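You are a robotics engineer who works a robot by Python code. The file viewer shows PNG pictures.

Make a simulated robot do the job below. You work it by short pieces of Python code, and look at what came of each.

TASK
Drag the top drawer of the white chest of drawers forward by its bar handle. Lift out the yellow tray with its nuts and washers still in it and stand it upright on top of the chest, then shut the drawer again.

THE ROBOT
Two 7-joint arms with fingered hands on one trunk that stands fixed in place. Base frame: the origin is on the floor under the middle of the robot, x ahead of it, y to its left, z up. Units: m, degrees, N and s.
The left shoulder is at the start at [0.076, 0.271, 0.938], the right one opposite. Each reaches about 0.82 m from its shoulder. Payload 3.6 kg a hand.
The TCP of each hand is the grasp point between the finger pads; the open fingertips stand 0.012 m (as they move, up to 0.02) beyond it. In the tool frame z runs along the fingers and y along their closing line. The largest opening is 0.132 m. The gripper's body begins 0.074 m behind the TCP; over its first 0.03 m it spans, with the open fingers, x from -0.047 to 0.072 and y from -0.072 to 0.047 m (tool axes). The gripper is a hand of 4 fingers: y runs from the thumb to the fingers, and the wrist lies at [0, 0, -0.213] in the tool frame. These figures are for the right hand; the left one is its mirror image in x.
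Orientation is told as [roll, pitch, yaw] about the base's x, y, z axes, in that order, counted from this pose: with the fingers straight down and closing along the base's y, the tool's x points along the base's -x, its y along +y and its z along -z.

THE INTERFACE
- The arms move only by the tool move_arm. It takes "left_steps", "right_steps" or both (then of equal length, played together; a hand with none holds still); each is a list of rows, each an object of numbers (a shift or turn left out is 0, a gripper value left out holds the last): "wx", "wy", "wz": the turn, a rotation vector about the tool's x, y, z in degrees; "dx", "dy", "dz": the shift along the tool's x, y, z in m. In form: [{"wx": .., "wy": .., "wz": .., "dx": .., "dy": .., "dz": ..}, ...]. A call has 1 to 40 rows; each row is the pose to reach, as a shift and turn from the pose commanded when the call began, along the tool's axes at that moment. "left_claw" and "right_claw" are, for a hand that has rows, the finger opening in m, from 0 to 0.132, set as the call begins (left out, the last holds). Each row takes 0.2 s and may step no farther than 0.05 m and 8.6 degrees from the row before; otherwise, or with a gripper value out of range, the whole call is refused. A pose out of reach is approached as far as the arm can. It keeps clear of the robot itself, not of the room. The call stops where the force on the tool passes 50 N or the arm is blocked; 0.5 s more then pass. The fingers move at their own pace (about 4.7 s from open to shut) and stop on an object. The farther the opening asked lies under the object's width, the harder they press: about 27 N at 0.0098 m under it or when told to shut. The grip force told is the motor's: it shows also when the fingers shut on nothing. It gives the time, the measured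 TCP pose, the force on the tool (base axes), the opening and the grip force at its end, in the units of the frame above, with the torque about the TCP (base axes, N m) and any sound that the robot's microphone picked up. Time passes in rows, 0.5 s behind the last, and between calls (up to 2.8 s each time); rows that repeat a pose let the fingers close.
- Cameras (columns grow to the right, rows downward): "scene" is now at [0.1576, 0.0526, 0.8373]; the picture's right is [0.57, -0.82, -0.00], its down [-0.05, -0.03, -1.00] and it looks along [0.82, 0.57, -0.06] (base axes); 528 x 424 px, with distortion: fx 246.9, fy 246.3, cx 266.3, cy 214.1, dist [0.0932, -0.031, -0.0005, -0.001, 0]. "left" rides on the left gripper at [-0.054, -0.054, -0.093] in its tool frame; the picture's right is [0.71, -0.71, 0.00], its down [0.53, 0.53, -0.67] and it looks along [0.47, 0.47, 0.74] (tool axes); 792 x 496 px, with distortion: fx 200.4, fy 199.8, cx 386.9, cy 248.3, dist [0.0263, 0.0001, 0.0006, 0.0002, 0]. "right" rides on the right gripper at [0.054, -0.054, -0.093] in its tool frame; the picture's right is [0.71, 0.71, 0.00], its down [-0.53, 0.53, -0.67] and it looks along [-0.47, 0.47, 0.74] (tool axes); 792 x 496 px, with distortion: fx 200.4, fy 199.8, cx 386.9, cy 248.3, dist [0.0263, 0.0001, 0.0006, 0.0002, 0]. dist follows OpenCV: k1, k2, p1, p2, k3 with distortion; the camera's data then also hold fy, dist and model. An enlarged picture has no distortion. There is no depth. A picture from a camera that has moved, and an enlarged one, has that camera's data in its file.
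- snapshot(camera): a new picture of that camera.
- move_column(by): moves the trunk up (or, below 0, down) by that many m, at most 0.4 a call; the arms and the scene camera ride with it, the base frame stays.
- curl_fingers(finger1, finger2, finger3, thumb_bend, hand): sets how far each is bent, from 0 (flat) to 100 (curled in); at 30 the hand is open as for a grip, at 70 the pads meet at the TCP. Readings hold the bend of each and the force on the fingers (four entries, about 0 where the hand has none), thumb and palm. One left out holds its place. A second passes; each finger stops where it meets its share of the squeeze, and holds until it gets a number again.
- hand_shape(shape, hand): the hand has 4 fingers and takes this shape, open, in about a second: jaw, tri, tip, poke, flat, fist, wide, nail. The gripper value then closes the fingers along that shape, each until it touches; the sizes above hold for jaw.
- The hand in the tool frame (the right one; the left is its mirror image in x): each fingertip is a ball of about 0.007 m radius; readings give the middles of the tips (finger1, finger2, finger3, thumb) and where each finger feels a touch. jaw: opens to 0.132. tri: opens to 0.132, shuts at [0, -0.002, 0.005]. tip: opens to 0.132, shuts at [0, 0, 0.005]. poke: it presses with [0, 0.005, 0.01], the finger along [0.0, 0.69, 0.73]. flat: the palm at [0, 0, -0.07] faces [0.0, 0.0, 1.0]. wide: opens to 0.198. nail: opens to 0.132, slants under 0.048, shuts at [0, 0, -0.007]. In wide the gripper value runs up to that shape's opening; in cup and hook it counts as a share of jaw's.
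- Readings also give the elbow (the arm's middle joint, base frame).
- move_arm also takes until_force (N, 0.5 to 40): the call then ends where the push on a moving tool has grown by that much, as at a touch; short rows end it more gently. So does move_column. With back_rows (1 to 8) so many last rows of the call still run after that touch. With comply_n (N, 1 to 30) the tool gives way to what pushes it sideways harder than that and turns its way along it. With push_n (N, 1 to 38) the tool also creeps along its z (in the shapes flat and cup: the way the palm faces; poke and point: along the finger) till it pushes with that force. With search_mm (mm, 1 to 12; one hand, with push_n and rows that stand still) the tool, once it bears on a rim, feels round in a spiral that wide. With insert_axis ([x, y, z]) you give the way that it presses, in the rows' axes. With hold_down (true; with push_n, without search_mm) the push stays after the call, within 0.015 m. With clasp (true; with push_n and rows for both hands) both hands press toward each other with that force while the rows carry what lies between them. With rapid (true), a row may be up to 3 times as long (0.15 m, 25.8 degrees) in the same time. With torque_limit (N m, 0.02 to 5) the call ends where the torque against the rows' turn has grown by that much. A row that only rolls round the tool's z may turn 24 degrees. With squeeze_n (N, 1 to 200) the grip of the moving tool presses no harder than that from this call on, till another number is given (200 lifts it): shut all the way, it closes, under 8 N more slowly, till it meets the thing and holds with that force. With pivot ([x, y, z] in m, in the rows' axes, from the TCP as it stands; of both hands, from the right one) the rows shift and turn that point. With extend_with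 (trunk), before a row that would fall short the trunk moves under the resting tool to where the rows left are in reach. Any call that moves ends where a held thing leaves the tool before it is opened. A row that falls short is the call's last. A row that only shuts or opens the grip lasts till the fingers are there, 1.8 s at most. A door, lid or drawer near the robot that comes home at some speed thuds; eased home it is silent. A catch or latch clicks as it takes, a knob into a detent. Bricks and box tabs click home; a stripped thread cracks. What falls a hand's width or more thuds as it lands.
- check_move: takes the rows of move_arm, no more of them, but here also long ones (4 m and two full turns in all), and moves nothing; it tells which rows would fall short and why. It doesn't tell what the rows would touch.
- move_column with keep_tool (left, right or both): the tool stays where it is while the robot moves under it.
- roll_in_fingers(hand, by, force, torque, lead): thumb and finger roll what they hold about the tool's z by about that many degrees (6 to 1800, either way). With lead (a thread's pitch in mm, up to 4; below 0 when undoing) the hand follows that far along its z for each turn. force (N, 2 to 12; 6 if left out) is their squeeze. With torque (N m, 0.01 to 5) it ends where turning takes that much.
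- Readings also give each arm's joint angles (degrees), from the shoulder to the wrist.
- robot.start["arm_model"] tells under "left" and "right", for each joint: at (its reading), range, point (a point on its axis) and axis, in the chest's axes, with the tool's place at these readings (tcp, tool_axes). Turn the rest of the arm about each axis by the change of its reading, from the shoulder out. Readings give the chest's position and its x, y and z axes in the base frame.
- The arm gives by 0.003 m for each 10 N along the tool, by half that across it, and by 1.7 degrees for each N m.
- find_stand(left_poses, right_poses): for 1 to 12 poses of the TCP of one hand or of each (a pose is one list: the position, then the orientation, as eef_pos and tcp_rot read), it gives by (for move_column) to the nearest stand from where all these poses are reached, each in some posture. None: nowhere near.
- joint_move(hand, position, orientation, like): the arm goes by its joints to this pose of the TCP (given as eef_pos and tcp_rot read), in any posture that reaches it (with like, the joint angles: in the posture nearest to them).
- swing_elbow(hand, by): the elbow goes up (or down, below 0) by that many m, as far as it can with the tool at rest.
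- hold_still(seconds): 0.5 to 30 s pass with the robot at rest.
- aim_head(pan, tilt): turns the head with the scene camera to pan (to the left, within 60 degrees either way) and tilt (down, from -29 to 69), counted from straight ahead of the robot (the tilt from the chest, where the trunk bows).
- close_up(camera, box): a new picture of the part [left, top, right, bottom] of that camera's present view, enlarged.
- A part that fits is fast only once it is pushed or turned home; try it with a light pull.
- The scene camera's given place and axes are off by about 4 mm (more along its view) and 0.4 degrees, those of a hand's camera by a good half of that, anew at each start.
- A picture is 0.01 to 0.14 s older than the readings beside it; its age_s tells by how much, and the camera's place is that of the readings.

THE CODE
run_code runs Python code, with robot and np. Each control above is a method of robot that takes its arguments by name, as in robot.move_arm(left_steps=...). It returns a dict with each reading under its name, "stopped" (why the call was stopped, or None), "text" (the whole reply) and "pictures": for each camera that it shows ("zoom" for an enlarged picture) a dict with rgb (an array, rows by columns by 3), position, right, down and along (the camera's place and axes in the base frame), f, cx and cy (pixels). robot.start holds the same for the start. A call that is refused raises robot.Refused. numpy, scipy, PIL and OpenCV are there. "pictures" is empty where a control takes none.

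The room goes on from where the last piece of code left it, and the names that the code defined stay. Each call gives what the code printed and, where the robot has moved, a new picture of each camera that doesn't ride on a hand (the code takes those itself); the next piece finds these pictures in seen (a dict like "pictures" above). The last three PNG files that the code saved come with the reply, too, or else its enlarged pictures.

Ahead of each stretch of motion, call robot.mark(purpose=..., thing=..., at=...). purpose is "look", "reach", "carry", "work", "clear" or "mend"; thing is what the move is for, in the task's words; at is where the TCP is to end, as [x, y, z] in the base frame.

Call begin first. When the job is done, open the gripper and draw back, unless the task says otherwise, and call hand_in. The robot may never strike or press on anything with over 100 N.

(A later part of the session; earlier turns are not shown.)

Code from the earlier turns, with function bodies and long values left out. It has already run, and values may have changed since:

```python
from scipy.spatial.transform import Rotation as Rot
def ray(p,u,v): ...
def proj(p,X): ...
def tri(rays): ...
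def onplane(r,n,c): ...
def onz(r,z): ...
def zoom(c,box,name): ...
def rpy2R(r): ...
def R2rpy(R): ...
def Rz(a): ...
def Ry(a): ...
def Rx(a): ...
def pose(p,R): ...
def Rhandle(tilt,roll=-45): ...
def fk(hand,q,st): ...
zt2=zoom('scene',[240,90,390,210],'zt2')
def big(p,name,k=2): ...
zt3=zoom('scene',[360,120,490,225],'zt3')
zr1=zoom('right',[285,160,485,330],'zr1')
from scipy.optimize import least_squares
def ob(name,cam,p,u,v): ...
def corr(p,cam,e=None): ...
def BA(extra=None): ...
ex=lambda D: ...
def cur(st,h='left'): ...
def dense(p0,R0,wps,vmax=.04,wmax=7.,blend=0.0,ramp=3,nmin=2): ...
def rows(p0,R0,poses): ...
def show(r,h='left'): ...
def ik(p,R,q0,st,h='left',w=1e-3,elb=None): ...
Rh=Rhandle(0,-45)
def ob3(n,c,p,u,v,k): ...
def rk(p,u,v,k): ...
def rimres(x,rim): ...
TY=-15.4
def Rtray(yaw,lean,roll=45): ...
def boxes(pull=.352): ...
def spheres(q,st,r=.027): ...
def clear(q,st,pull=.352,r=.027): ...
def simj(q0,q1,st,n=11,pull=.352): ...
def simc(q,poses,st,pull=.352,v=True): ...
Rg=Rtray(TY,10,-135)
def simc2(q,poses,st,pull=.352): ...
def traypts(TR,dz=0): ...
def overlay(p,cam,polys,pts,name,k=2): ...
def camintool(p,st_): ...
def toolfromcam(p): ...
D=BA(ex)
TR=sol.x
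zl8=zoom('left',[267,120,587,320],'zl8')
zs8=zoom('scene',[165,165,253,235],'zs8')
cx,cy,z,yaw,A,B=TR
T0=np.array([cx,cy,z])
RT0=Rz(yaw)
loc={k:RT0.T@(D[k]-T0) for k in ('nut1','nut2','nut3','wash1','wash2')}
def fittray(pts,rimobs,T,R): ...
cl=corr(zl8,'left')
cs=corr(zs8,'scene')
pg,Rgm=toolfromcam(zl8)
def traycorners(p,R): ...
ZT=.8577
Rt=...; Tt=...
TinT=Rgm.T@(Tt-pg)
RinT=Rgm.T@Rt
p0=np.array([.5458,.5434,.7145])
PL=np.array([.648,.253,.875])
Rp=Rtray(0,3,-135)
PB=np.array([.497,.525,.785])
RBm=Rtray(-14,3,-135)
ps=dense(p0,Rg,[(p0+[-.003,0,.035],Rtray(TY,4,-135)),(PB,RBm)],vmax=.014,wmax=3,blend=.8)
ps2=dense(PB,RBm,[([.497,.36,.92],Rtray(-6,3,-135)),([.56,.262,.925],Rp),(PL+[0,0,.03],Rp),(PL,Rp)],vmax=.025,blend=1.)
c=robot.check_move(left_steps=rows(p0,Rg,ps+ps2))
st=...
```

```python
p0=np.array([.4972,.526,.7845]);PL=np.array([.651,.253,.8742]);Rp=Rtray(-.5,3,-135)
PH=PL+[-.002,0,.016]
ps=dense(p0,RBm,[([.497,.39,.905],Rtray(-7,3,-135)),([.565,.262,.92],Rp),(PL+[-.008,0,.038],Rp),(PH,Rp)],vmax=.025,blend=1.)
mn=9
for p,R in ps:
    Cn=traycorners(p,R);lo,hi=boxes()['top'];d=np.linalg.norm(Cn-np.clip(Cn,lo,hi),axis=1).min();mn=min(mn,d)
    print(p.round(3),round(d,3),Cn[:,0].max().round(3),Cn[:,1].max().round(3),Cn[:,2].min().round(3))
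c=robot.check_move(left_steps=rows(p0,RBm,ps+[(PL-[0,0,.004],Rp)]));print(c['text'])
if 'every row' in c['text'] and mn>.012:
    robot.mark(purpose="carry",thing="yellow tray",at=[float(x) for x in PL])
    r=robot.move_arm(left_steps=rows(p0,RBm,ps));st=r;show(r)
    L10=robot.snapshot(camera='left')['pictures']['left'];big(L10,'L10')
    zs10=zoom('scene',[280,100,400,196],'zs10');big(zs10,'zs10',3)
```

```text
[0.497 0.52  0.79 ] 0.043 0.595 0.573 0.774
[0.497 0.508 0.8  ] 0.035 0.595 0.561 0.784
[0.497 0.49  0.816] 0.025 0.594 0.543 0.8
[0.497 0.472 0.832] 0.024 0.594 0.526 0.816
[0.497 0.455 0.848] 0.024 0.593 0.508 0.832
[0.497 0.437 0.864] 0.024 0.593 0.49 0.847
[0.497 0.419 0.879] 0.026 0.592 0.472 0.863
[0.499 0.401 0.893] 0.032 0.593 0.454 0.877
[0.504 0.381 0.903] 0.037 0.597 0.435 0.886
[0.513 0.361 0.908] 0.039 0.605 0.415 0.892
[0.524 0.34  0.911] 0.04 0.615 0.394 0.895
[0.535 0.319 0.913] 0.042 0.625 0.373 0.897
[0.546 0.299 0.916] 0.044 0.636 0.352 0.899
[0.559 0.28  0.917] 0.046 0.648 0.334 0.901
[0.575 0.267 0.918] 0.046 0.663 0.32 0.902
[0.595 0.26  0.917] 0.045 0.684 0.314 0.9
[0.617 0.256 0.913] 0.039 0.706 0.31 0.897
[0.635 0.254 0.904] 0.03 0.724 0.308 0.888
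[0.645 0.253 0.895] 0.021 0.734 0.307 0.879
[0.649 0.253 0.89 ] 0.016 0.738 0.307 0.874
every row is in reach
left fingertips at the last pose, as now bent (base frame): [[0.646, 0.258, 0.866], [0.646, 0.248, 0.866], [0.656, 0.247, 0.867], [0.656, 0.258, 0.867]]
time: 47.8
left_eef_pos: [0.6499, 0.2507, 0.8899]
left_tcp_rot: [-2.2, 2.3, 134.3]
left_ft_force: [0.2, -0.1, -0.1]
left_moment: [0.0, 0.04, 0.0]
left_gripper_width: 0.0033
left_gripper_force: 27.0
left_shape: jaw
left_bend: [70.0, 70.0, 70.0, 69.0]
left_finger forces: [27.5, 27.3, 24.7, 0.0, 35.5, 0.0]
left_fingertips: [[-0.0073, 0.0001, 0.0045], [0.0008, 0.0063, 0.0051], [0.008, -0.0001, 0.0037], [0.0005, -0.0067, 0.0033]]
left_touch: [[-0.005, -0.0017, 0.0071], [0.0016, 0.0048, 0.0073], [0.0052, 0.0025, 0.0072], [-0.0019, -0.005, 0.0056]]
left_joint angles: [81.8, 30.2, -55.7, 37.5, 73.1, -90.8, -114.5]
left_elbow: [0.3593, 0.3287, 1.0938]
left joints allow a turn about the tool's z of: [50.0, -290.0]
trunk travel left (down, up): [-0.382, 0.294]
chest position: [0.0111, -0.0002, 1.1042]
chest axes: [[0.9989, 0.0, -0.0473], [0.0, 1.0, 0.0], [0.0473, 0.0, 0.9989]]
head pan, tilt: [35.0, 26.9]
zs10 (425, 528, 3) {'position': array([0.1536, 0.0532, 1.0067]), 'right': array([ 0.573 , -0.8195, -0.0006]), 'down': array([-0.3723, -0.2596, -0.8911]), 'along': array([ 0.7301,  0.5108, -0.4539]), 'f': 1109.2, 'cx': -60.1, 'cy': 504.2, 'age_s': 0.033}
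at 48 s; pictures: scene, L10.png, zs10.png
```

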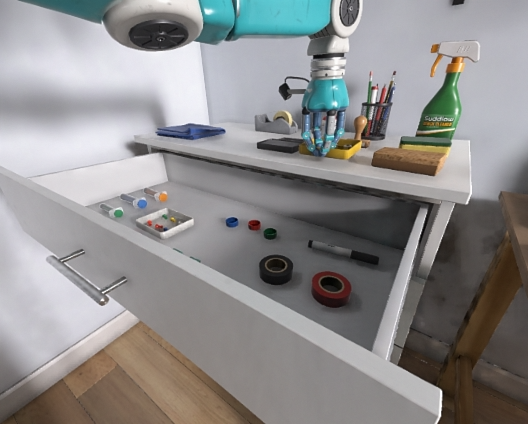

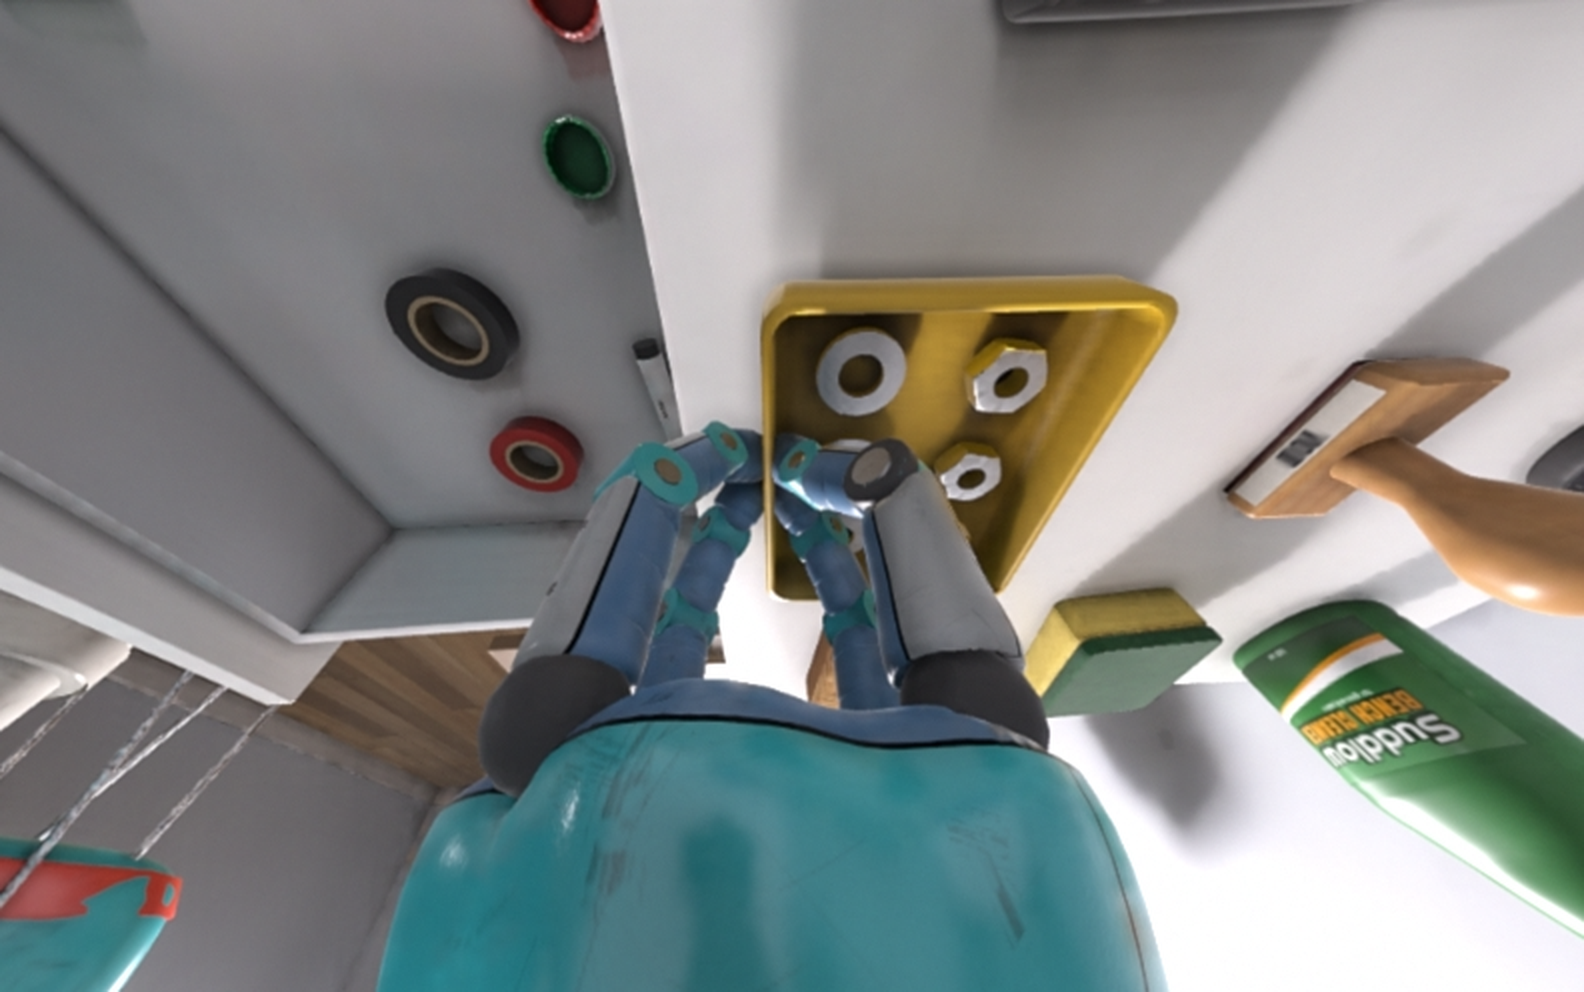

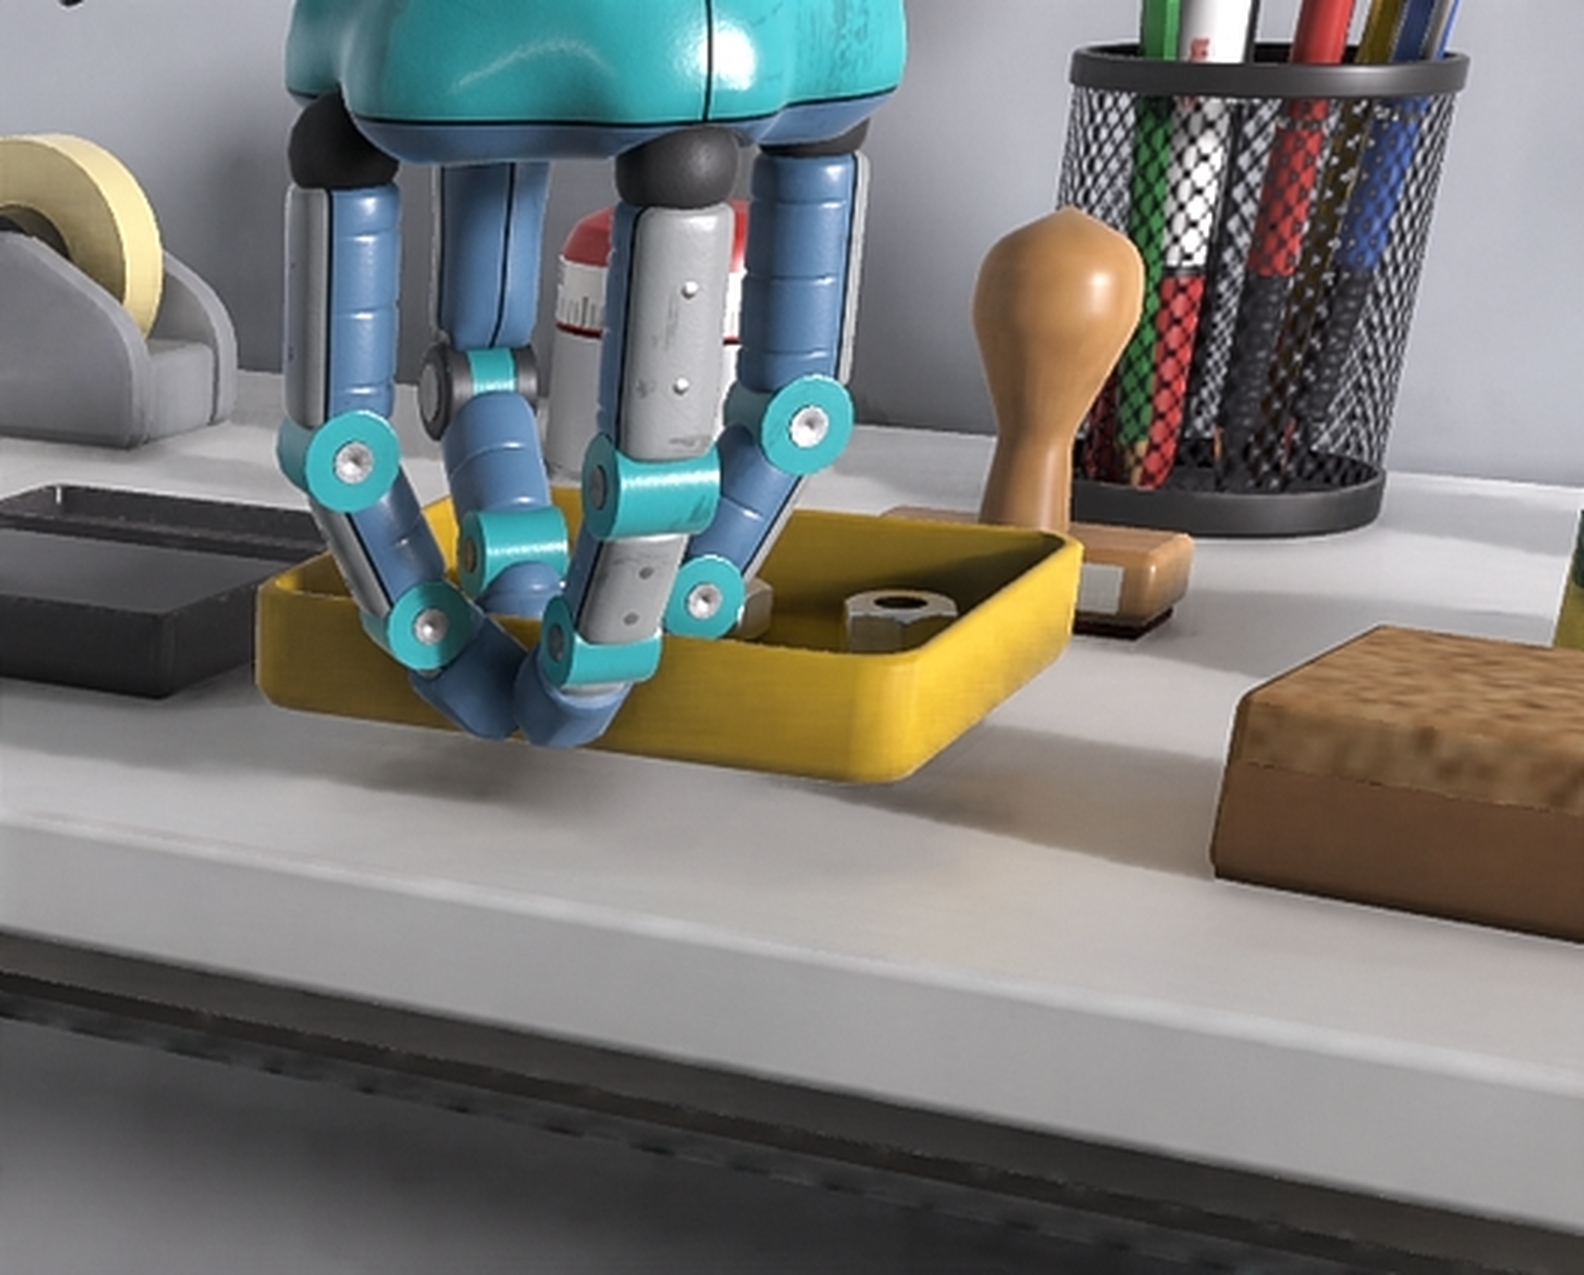

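```python
p0=np.array([.6497,.2515,.8899])
Rp2=Rtray(-.5,2,-135)
pl=[(p0+[.002,0,-.004],Rp),(p0+[.004,0,-.008],Rtray(-.5,2.5,-135)),(p0+[.005,0,-.011],Rp2)]+[(p0+[.005,0,-d],Rp2) for d in np.arange(.0125,.0215,.001)]
c=robot.check_move(left_steps=rows(p0,Rp,pl));print(c['text'])
if 'every row' in c['text']:
    robot.mark(purpose="carry",thing="yellow tray",at=[.655,.252,.874])
    r=robot.move_arm(left_steps=rows(p0,Rp,pl),until_force=3);st=r;show(r)
    zs11=zoom('scene',[280,100,400,196],'zs11');big(zs11,'zs11',2)
```

```text
every row is in reach
left fingertips at the last pose, as now bent (base frame): [[0.649, 0.258, 0.865], [0.649, 0.248, 0.865], [0.659, 0.247, 0.867], [0.659, 0.258, 0.867]]
time: 50.2
left_eef_pos: [0.6523, 0.2525, 0.8762]
left_tcp_rot: [-1.6, 1.4, 134.5]
left_ft_force: [-0.4, 0.5, 0.1]
left_moment: [0.1, 0.03, 0.01]
left_gripper_width: 0.0032
left_gripper_force: 27.0
left_shape: jaw
left_bend: [70.0, 70.0, 70.0, 69.0]
left_finger forces: [28.0, 26.9, 24.0, 0.1, 40.1, 0.0]
left_fingertips: [[-0.0073, 0.0001, 0.0045], [0.0008, 0.0063, 0.0051], [0.008, -0.0001, 0.0037], [0.0005, -0.0067, 0.0033]]
left_touch: [[-0.0042, -0.0019, 0.0069], [0.0022, 0.0046, 0.0066], [0.0049, 0.0015, 0.0057], [-0.0011, -0.0056, 0.0058]]
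left_joint angles: [82.8, 26.4, -56.0, 29.0, 72.7, -89.5, -118.7]
left_elbow: [0.3628, 0.3094, 1.093]
left joints allow a turn about the tool's z of: [50.0, -290.0]
trunk travel left (down, up): [-0.381, 0.294]
chest position: [0.0109, -0.0002, 1.1042]
chest axes: [[0.9989, 0.0, -0.0472], [0.0, 1.0, 0.0], [0.0472, 0.0, 0.9989]]
head pan, tilt: [35.0, 26.9]
stopped in row 9 (left hand): the force on the tool changed by as much as was asked; the commanded pose now lies on the row's line, as far along as the tool got
zs11 (425, 528, 3) {'position': array([0.1535, 0.0531, 1.0067]), 'right': array([ 0.573 , -0.8195, -0.0006]), 'down': array([-0.3721, -0.2596, -0.8911]), 'along': array([ 0.7302,  0.5109, -0.4537]), 'f': 1109.2, 'cx': -60.1, 'cy': 504.2, 'age_s': 0.045}
at 50 s; pictures: scene, zs11.png
```

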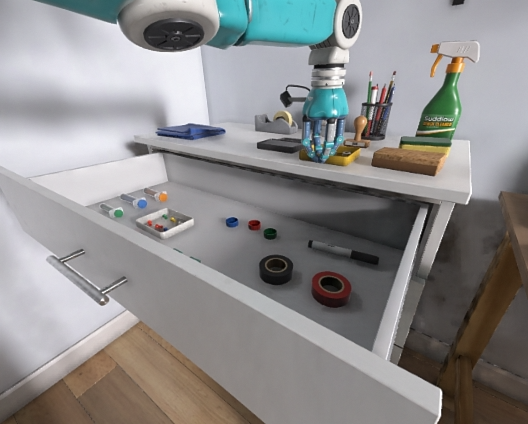

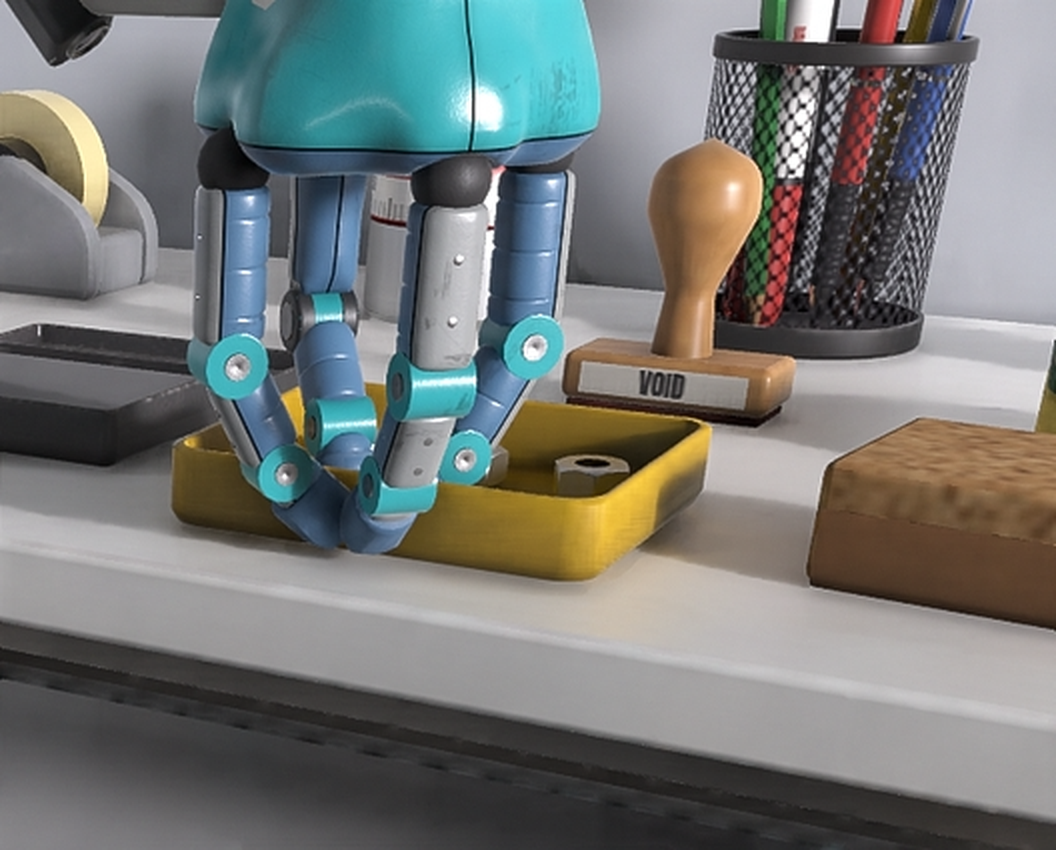

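```python
robot.mark(purpose="clear",thing="yellow tray",at=[.645,.253,.925])
r=robot.move_arm(left_steps=[{'dx':0.0}],left_claw=0.022);st=r;show(r)
zs12=zoom('scene',[280,100,400,196],'zs12');big(zs12,'zs12',2)
zl12=zoom('left',[267,120,587,320],'zl12')
pn,Rn=cur(st);qn=np.array(st['left_joint angles'])
XB=.5925-.352
def ev(wps,Rpush,zp,v=False):
    ps=dense(pn,Rn,wps,blend=.6,vmax=.035,wmax=6.5)
    Q,E,C=simc2(qn,ps,st)
    push=[(np.array([x,.45,zp]),Rpush) for x in np.linspace(.22,.585,10)]
    Q2,E2,_=simc2(Q[-1],push,st)
    print(len(ps),'err',E.max().round(3),E2.max().round(3),'clear',min(C[3:-3]),'travel',np.abs(np.diff(np.r_[[qn],Q,Q2],axis=0)).sum(0).round(0),'maxstep',np.abs(np.diff(np.r_[Q,Q2],axis=0)).max().round(0))
    print('   range',np.r_[Q,Q2].min(0).round(0),np.r_[Q,Q2].max(0).round(0),Q[-1].round(0),Q2[-1].round(0))
    print('   ',robot.check_move(left_steps=rows(pn,Rn,ps+push[1::2]))['text'].split('\n')[0][:200])
    return ps
up=(pn+[-.003,0,.045],Rn)
for lean in (30,45):
    Rq=Rtray(0,lean,-135)
    ev([up,([.36,.47,.905],Rtray(0,5,-135)),([.21,.50,.885],Rtray(0,10,-135)),([.195,.45,.745],Rq)],Rq,.745)
for roll in (-45,-135):
    Rq=Rhandle(0,roll)
    ev([up,([.46,.46,.945],Rz(6)@Rhandle(10,-135+(roll+135)*.6)),([.30,.50,.945],Rz(8)@Rhandle(-18,-135+(roll+135)*.8)),([.205,.49,.885],Rz(8)@Rhandle(-18,-135+(roll+135)*.9)),([.2,.45,.75],Rq)],Rq,.75)
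```

```text
time: 52.0
left_eef_pos: [0.6542, 0.2529, 0.876]
left_tcp_rot: [-1.5, 1.5, 134.4]
left_ft_force: [-0.7, 0.8, 1.2]
left_mean force: [-0.16, 0.11, 0.76]
left_moment: [-0.01, -0.01, 0.02]
left_gripper_width: 0.0214
left_gripper_force: 0.2
left_shape: jaw
left_bend: [64.0, 64.0, 64.0, 63.0]
left_finger forces: [0.0, 0.0, 0.8, 0.0, 0.7, 0.0]
left_fingertips: [[-0.0172, 0.0001, 0.0054], [0.0003, 0.0164, 0.0052], [0.0169, -0.0002, 0.0053], [-0.001, -0.0169, 0.0049]]
left_touch: [-, -, [0.0156, 0.0038, 0.012], [-0.0035, -0.0175, 0.0127]]
left_joint angles: [82.8, 26.4, -56.0, 28.8, 72.7, -89.3, -118.9]
left_elbow: [0.3628, 0.3094, 1.093]
left joints allow a turn about the tool's z of: [50.0, -290.0]
trunk travel left (down, up): [-0.381, 0.294]
chest position: [0.0108, -0.0001, 1.1042]
chest axes: [[0.9989, 0.0, -0.0471], [0.0, 1.0, -0.0001], [0.0471, 0.0001, 0.9989]]
head pan, tilt: [35.0, 26.9]
zs12 (425, 528, 3) {'position': array([0.1534, 0.0532, 1.0067]), 'right': array([ 0.573 , -0.8195, -0.0005]), 'down': array([-0.3721, -0.2596, -0.8912]), 'along': array([ 0.7302,  0.5109, -0.4537]), 'f': 1109.2, 'cx': -60.1, 'cy': 504.2, 'age_s': 0.037}
zl12 (498, 792, 3) {'position': array([0.6523, 0.3296, 0.9681]), 'right': array([ 0.9993, -0.0092,  0.0384]), 'down': array([-0.0326, -0.7431,  0.6684]), 'along': array([ 0.0223, -0.6691, -0.7428]), 'f': 501.9, 'cx': 300.5, 'cy': 318.9, 'age_s': 0.036}
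23 err 0.0 0.0 clear (0.047, 'knuckle', 'front') travel [219. 197. 118. 180. 264. 141. 310.] maxstep 104.0
   range [ -48.   27.  -73.   29.  -40.  -97. -119.] [ 84. 142. -23. 144. 100. -10.  22.] [-46. 107. -24. 140. -22. -38. -21.] [  39.   60.  -44.   79.   57.  -52. -109.]
    every row is in reach
24 err 0.027 0.0 clear (0.041, 'tip', 'bar') travel [229. 200. 130. 173. 283. 134. 313.] maxstep 147.0
   range [ -53.   27.  -75.   29.  -55.  -97. -119.] [ 84. 147. -26. 144. 100. -18.  37.] [-48.  97. -30. 137. -51. -45.  -9.] [ 39.  67. -58.  87.  37. -31. -82.]
    every row is in reach
30 err 0.0 0.0 clear (0.04, 'tip', 'bar') travel [164. 123.  57. 170. 198. 150.  87.] maxstep 15.0
   range [ -27.   27.  -65.   29. -101. -100. -119.] [ 84. 102. -37. 136.  73. -41. -59.] [ -22.   75.  -65.  109. -101.  -83.  -76.] [ 24.  55. -57.  73. -82. -41. -73.]
    every row is in reach
28 err 0.0 0.0 clear (0.039, 'tip', 'bar') travel [188. 157. 114. 167. 146. 174.  93.] maxstep 17.0
   range [ -47.   -4.  -56.   29.  -52.  -93. -119.] [ 84.  79.  34. 134.  73.  46. -58.] [-47.   0.  26. 108. -41.  46. -76.] [ 10.  16.  14.  72. -52.  16. -70.]
    every row is in reach
at 52 s; pictures: scene, zs12.png, zl12.png
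```

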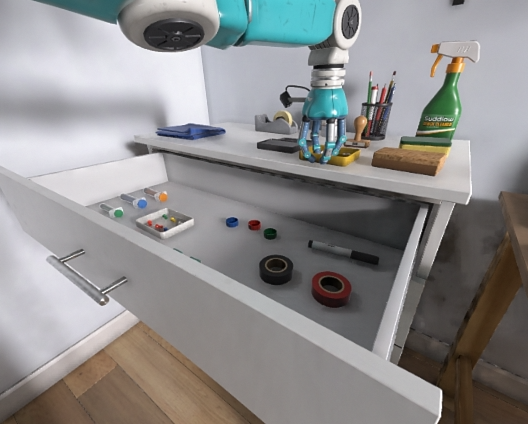

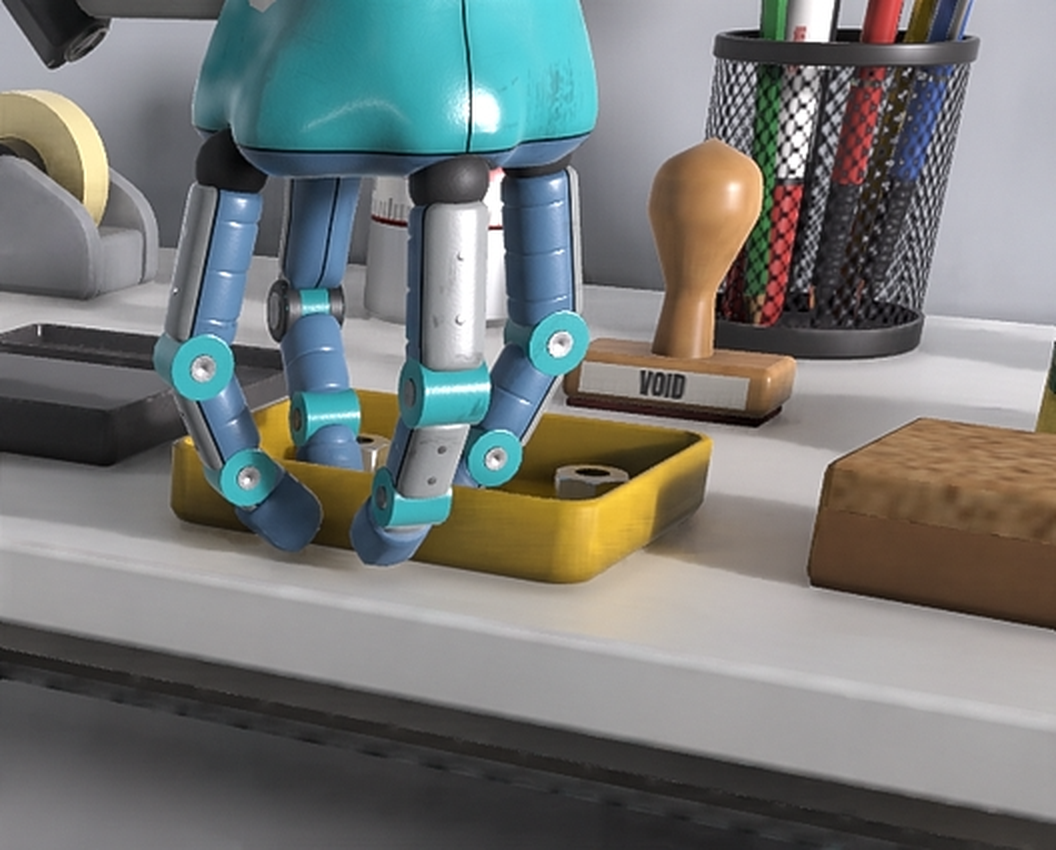

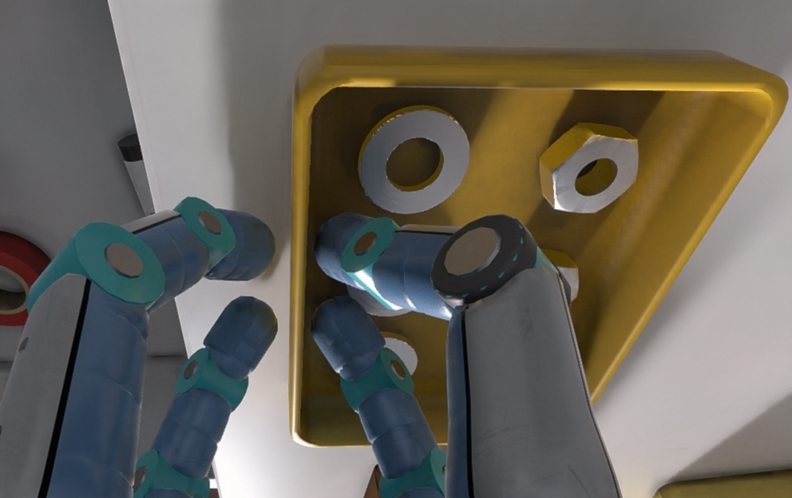

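```python
pn=np.array([.654,.2528,.876]);Rn=Rp2
PU=pn+[.001,0,.035];RU=Rtray(-.5,4,-135)
psu=dense(pn,Rn,[(PU,RU)],vmax=.012,ramp=2)
PP=np.array([.208,.449,.7498])
wps=[([.46,.46,.945],Rz(6)@Rhandle(10,-81)),([.30,.50,.945],Rz(8)@Rhandle(-18,-63)),([.205,.49,.885],Rz(8)@Rhandle(-18,-54)),([.198,.452,.757],Rh),(PP,Rh)]
ps=dense(PU,RU,wps,blend=.6,vmax=.035,wmax=6.5)
Q,E,C=simc2(qn,psu+ps,st);print(len(psu),len(ps),E.max(),C[len(psu):])
c=robot.check_move(left_steps=rows(pn,Rn,psu+ps));print(c['text'])
if 'every row' in c['text']:
    robot.mark(purpose="clear",thing="yellow tray",at=[float(x) for x in PU])
    r=robot.move_arm(left_steps=rows(pn,Rn,psu));st=r;show(r)
    if r['stopped'] is None and max(r['left_finger forces'])<.3:
        robot.mark(purpose="reach",thing="bar handle of the top drawer",at=[float(x) for x in PP])
        r=robot.move_arm(left_steps=rows(PU,RU,ps),left_claw=.0125);st=r;show(r)
L13=robot.snapshot(camera='left')['pictures']['left'];big(L13,'L13')
zs13=zoom('scene',[0,225,135,333],'zs13');big(zs13,'zs13',2)
```

```text
4 29 1.2457570657040862e-05 [(0.039, 'tip', 'top'), (0.039, 'tip', 'top'), (0.039, 'tip', 'top'), (0.044, 'tip', 'top'), (0.051, 'tip', 'top'), (0.057, 'tip', 'top'), (0.065, 'tip', 'top'), (0.074, 'tip', 'top'), (0.085, 'tip', 'top'), (0.097, 'tip', 'top'), (0.109, 'tip', 'top'), (0.122, 'tip', 'top'), (0.119, 'hand', 'front'), (0.104, 'hand', 'front'), (0.089, 'hand', 'front'), (0.075, 'hand', 'front'), (0.063, 'hand', 'front'), (0.055, 'hand', 'front'), (0.05, 'hand', 'front'), (0.049, 'knuckle', 'front'), (0.041, 'knuckle', 'front'), (0.045, 'knuckle', 'front'), (0.054, 'tip', 'front'), (0.057, 'tip', 'front'), (0.059, 'tip', 'front'), (0.036, 'tip', 'bar'), (0.021, 'tip', 'bar'), (0.018, 'tip', 'bar'), (0.018, 'tip', 'bar')]
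every row is in reach
left fingertips at the last pose, as now bent (base frame): [[0.213, 0.461, 0.762], [0.213, 0.461, 0.738], [0.213, 0.437, 0.738], [0.213, 0.437, 0.762]]
time: 53.3
left_eef_pos: [0.6542, 0.2521, 0.9093]
left_tcp_rot: [-2.6, 2.6, 134.4]
left_ft_force: [-0.1, -0.5, 0.0]
left_moment: [0.0, 0.01, 0.01]
left_gripper_width: 0.0209
left_gripper_force: 0.0
left_shape: jaw
left_bend: [63.0, 63.0, 64.0, 64.0]
left_finger forces: [0.1, 0.0, 0.0, 0.1, 0.0, 0.0]
left_fingertips: [[-0.0172, -0.0008, 0.0053], [-0.0003, 0.0177, 0.0047], [0.0169, -0.0002, 0.0053], [-0.001, -0.0169, 0.0049]]
left_joint angles: [84.0, 29.6, -54.8, 34.9, 72.6, -92.1, -115.9]
left_elbow: [0.3594, 0.3236, 1.1057]
left joints allow a turn about the tool's z of: [50.0, -290.0]
trunk travel left (down, up): [-0.381, 0.294]
chest position: [0.011, -0.0003, 1.1042]
chest axes: [[0.9989, 0.0, -0.0473], [0.0, 1.0, 0.0001], [0.0473, -0.0001, 0.9989]]
head pan, tilt: [35.0, 26.9]
time: 59.6
left_eef_pos: [0.2077, 0.4486, 0.7501]
left_tcp_rot: [-90.1, -44.9, 90.4]
left_ft_force: [0.3, 0.6, 0.4]
left_moment: [0.02, 0.01, -0.02]
left_gripper_width: 0.0123
left_gripper_force: 0.2
left_shape: jaw
left_bend: [66.0, 66.0, 66.0, 66.0]
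left_finger forces: [0.1, 0.0, 0.1, 0.1, 0.0, 0.1]
left_fingertips: [[-0.0124, -0.0001, 0.0058], [0.0006, 0.0128, 0.0045], [0.0134, 0.0002, 0.005], [0.0002, -0.012, 0.0055]]
left_joint angles: [-5.9, 77.0, -85.8, 110.1, -94.4, -92.3, -77.9]
left_elbow: [0.0054, 0.5811, 1.0084]
left joints allow a turn about the tool's z of: [90.0, -250.0]
trunk travel left (down, up): [-0.381, 0.294]
chest position: [0.0104, -0.0009, 1.1033]
chest axes: [[0.9989, -0.0001, -0.0466], [0.0001, 1.0, -0.0001], [0.0466, 0.0001, 0.9989]]
head pan, tilt: [35.0, 26.9]
zs13 (425, 528, 3) {'position': array([0.153 , 0.0532, 1.007 ]), 'right': array([ 0.573 , -0.8196, -0.0002]), 'down': array([-0.3717, -0.2596, -0.8913]), 'along': array([ 0.7304,  0.5108, -0.4534]), 'f': 1003.9, 'cx': 1028.8, 'cy': -42.3, 'age_s': 0.04}
at 60 s; pictures: scene, L13.png, zs13.png
```

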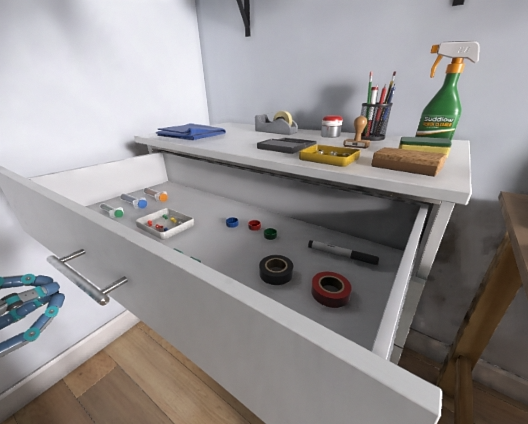

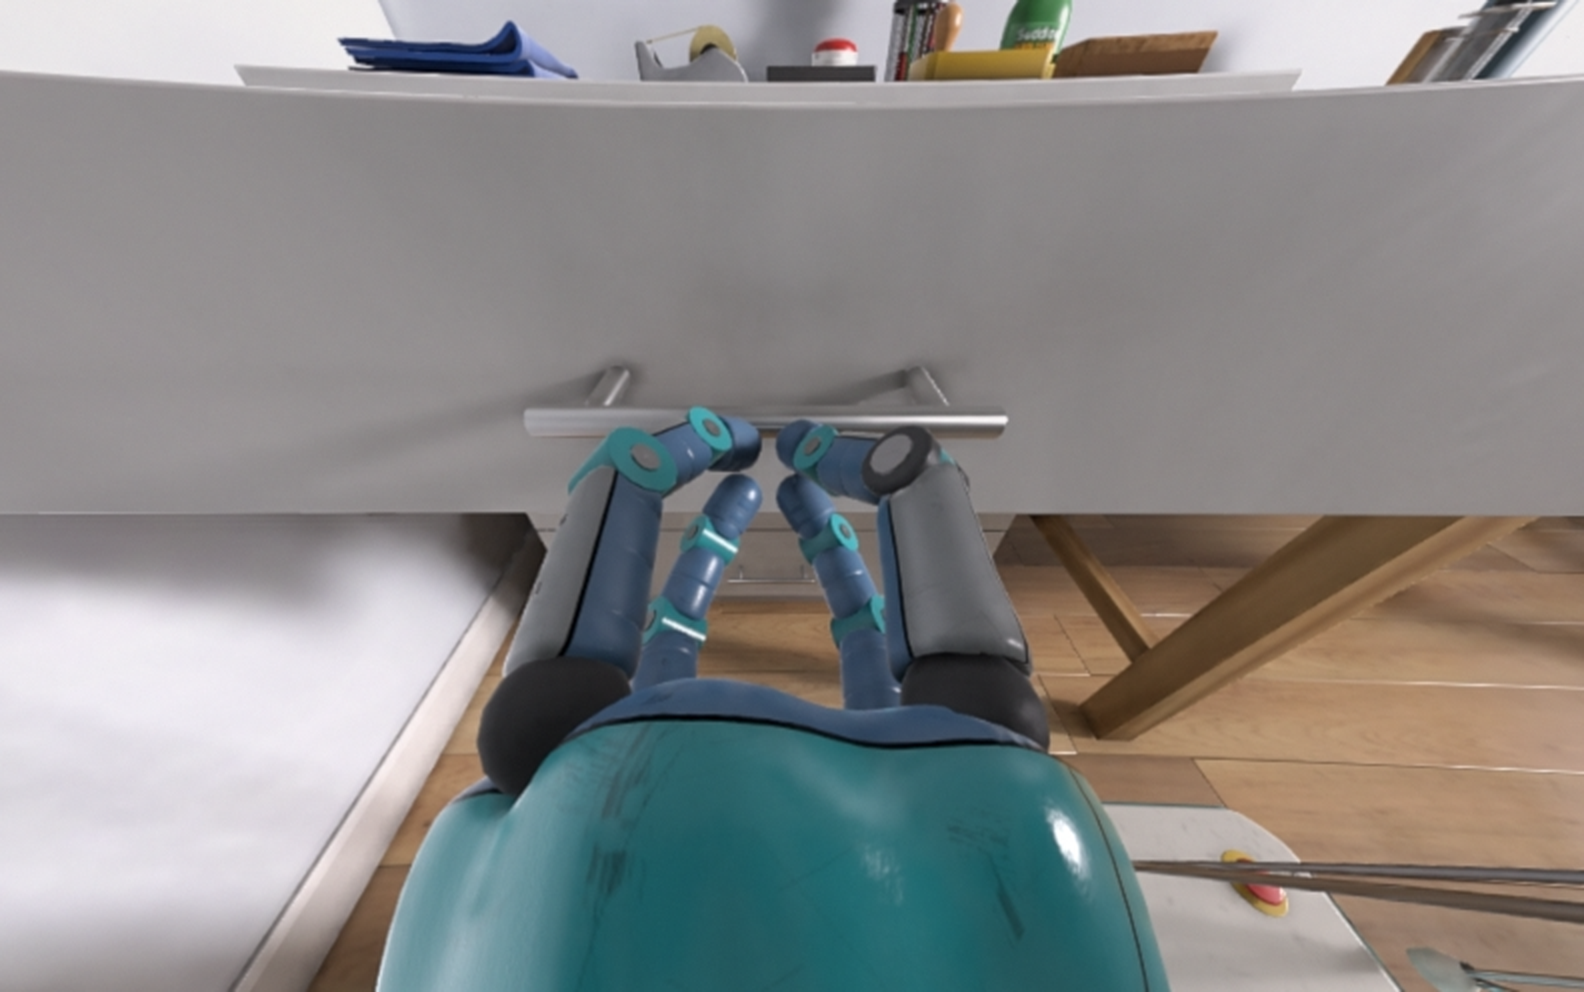

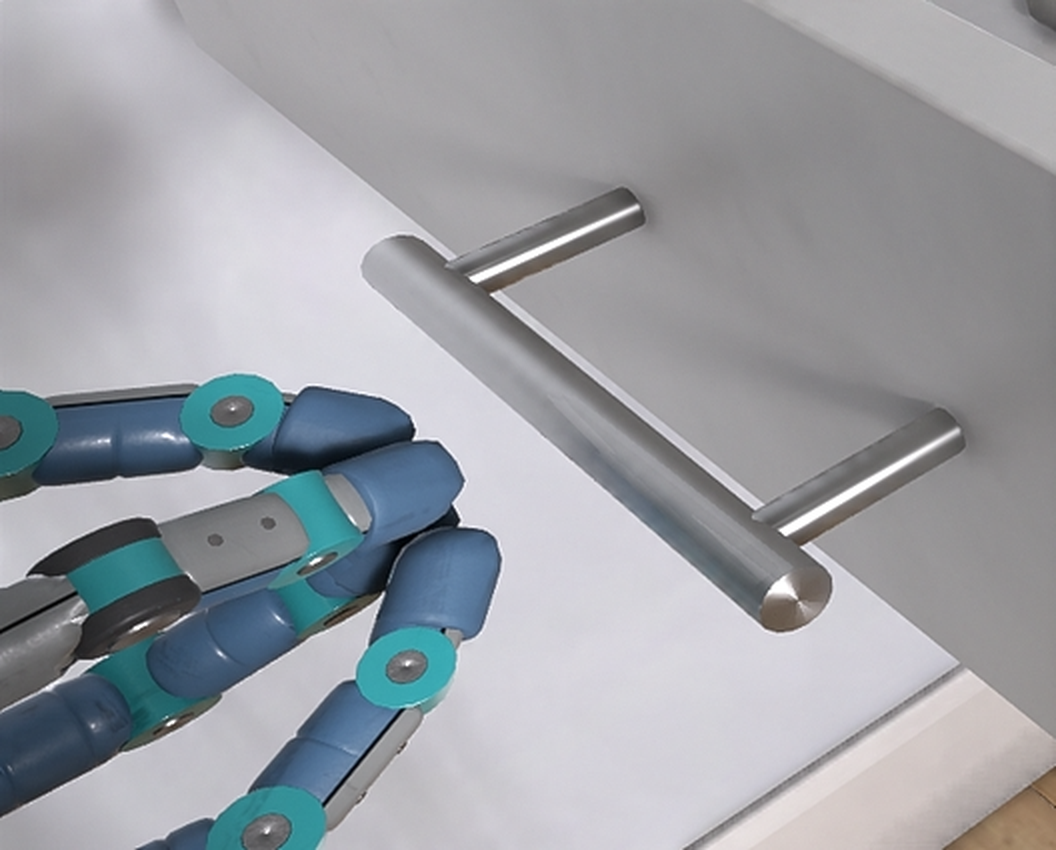

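```python
PE=np.array([.548,.449,.7498])
steps=[.003,.005,.005,.005,.005,.007,.009,.011,.013]
tail=[.012,.010,.008,.006,.004]
rest=PE[0]-PP[0]-sum(steps)-sum(tail);n=int(np.ceil(rest/.015))
xs=PP[0]+np.cumsum(steps+[rest/n]*n+tail)
ps=[(np.array([x,.449,.7498]),Rh) for x in xs]
c=robot.check_move(left_steps=rows(PP,Rh,ps+[(PE+[.04,0,0],Rh)]));print(len(ps),c['text'])
if 'every row' in c['text']:
    robot.mark(purpose="work",thing="top drawer, pushed shut by its bar handle",at=[.578,.449,.75])
    r=robot.move_arm(left_steps=rows(PP,Rh,ps));st=r;show(r)
zs14=zoom('scene',[160,155,280,251],'zs14');big(zs14,'zs14',2)
```

```text
30 every row is in reach
left fingertips at the last pose, as now bent (base frame): [[0.593, 0.458, 0.759], [0.593, 0.458, 0.74], [0.593, 0.44, 0.74], [0.593, 0.44, 0.759]]
time: 66.1
left_eef_pos: [0.5459, 0.4489, 0.7495]
left_tcp_rot: [-90.4, -45.0, 90.5]
left_ft_force: [-4.5, 0.9, 2.7]
left_moment: [0.03, -0.04, -0.01]
left_gripper_width: 0.0124
left_gripper_force: 0.1
left_shape: jaw
left_bend: [66.0, 66.0, 66.0, 66.0]
left_finger forces: [5.1, 1.5, 2.7, 0.0, 3.0, 0.0]
left_fingertips: [[-0.0124, -0.0001, 0.0058], [0.0006, 0.0128, 0.0045], [0.0134, 0.0002, 0.005], [0.0002, -0.012, 0.0055]]
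left_touch: [[-0.0113, 0.0042, 0.0114], [-0.0035, 0.0108, 0.0102], [0.0112, -0.004, 0.0099], [0.0036, -0.0098, 0.0079]]
left_joint angles: [29.1, 62.1, -73.6, 82.2, -72.1, -54.5, -74.1]
left_elbow: [0.156, 0.5333, 0.964]
left joints allow a turn about the tool's z of: [100.0, -250.0]
trunk travel left (down, up): [-0.381, 0.294]
chest position: [0.0106, 0.0001, 1.1054]
chest axes: [[0.9989, 0.0, -0.0459], [0.0, 1.0, 0.0], [0.0459, 0.0, 0.9989]]
head pan, tilt: [35.0, 26.9]
zs14 (425, 528, 3) {'position': array([0.1526, 0.0531, 1.0077]), 'right': array([ 0.5731, -0.8195, -0.0001]), 'down': array([-0.3713, -0.2596, -0.8915]), 'along': array([ 0.7306,  0.5109, -0.453 ]), 'f': 1094.9, 'cx': 465.2, 'cy': 261.0, 'age_s': 0.022}
at 66 s; pictures: scene, zs14.png
```

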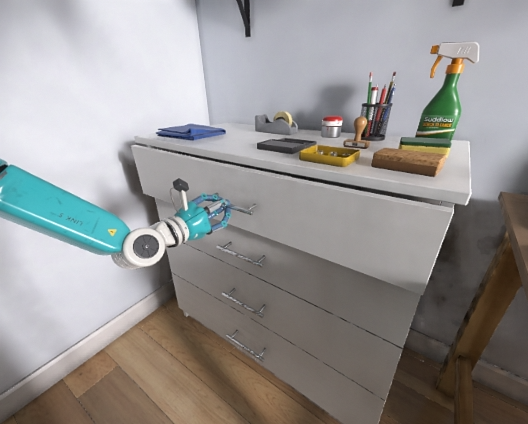

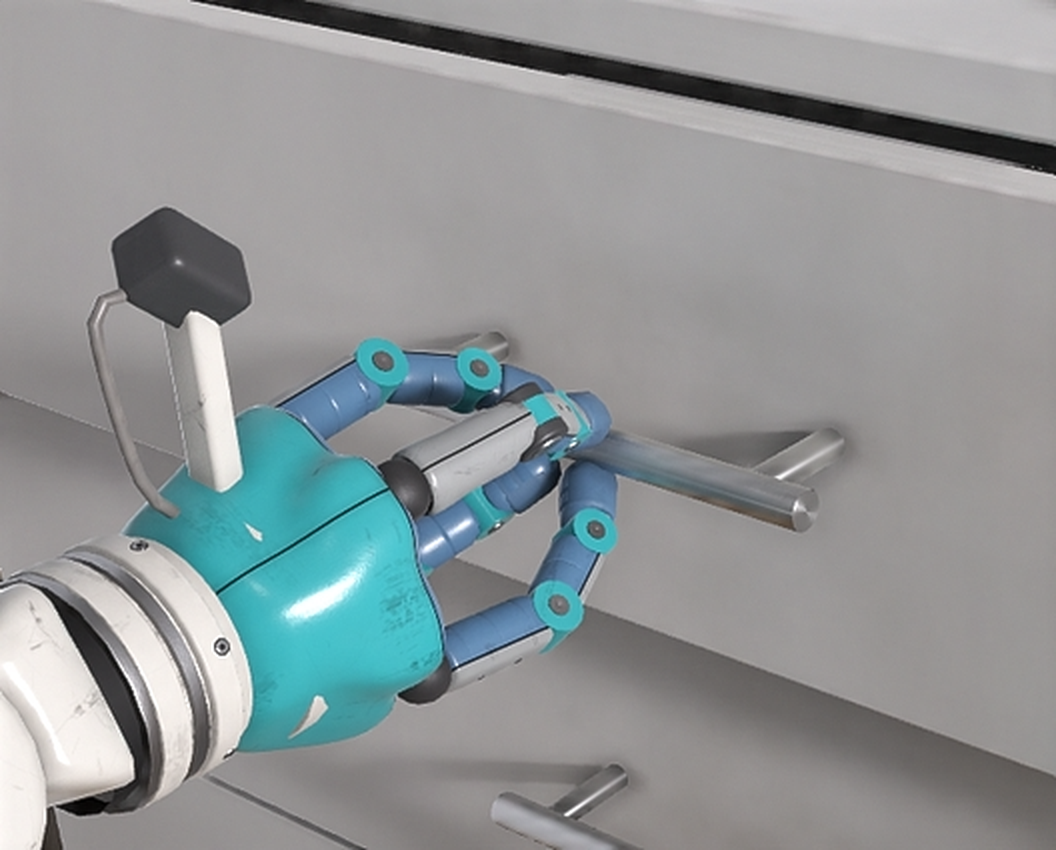

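```python
xs=PE[0]+np.cumsum([.004]*6+[.003]+[.002]*8)
ps=[(np.array([x,.449,.7498]),Rh) for x in xs]
robot.mark(purpose="work",thing="top drawer, pushed shut by its bar handle",at=[.579,.449,.75])
r=robot.move_arm(left_steps=rows(PE,Rh,ps),until_force=8);st=r;show(r)
zs15=zoom('scene',[195,165,283,235],'zs15')
overlay(zs15,'scene',[],[D[k] for k in ('hl','hr','fl','fr')],'zs15')
ze=zoom('scene',[370,190,480,310],'ze');big(ze,'ze',2)
```

```text
time: 69.0
left_eef_pos: [0.5778, 0.4489, 0.7519]
left_tcp_rot: [-90.1, -45.0, 90.3]
left_ft_force: [-4.4, 0.8, 2.6]
left_moment: [0.03, -0.02, 0.01]
left_gripper_width: 0.0133
left_gripper_force: 0.2
left_shape: jaw
left_bend: [70.0, 66.0, 66.0, 65.0]
left_finger forces: [4.4, 0.0, 0.0, 0.1, 0.1, 0.0]
left_fingertips: [[-0.0092, -0.0007, 0.0024], [0.0002, 0.0129, 0.0061], [0.0134, 0.0002, 0.005], [0.0002, -0.012, 0.0055]]
left_touch: [[-0.0074, 0.0035, 0.0114], -, -, -]
left_joint angles: [32.2, 58.9, -73.0, 75.7, -72.5, -50.8, -72.0]
left_elbow: [0.1755, 0.519, 0.9585]
left joints allow a turn about the tool's z of: [100.0, -240.0]
trunk travel left (down, up): [-0.382, 0.293]
chest position: [0.0107, 0.0001, 1.1054]
chest axes: [[0.9989, 0.0, -0.046], [0.0, 1.0, 0.0001], [0.046, 0.0, 0.9989]]
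head pan, tilt: [35.0, 26.9]
heard: click
stopped in row 12 (left hand): the force on the tool changed by as much as was asked; the commanded pose now lies on the row's line, as far along as the tool got
zs15 (425, 528, 3) {'position': array([0.1527, 0.0531, 1.0077]), 'right': array([ 0.5731, -0.8195, -0.0001]), 'down': array([-0.3714, -0.2596, -0.8915]), 'along': array([ 0.7305,  0.5109, -0.4531]), 'f': 1493.0, 'cx': 427.2, 'cy': 297.4, 'age_s': 0.046}
ze (425, 528, 3) {'position': array([0.1527, 0.0531, 1.0077]), 'right': array([ 0.5731, -0.8195, -0.0001]), 'down': array([-0.3714, -0.2596, -0.8915]), 'along': array([ 0.7305,  0.5109, -0.4531]), 'f': 892.2, 'cx': -287.8, 'cy': 85.9, 'age_s': 0.046}
at 69 s; pictures: scene, zs15.png, ze.png
```

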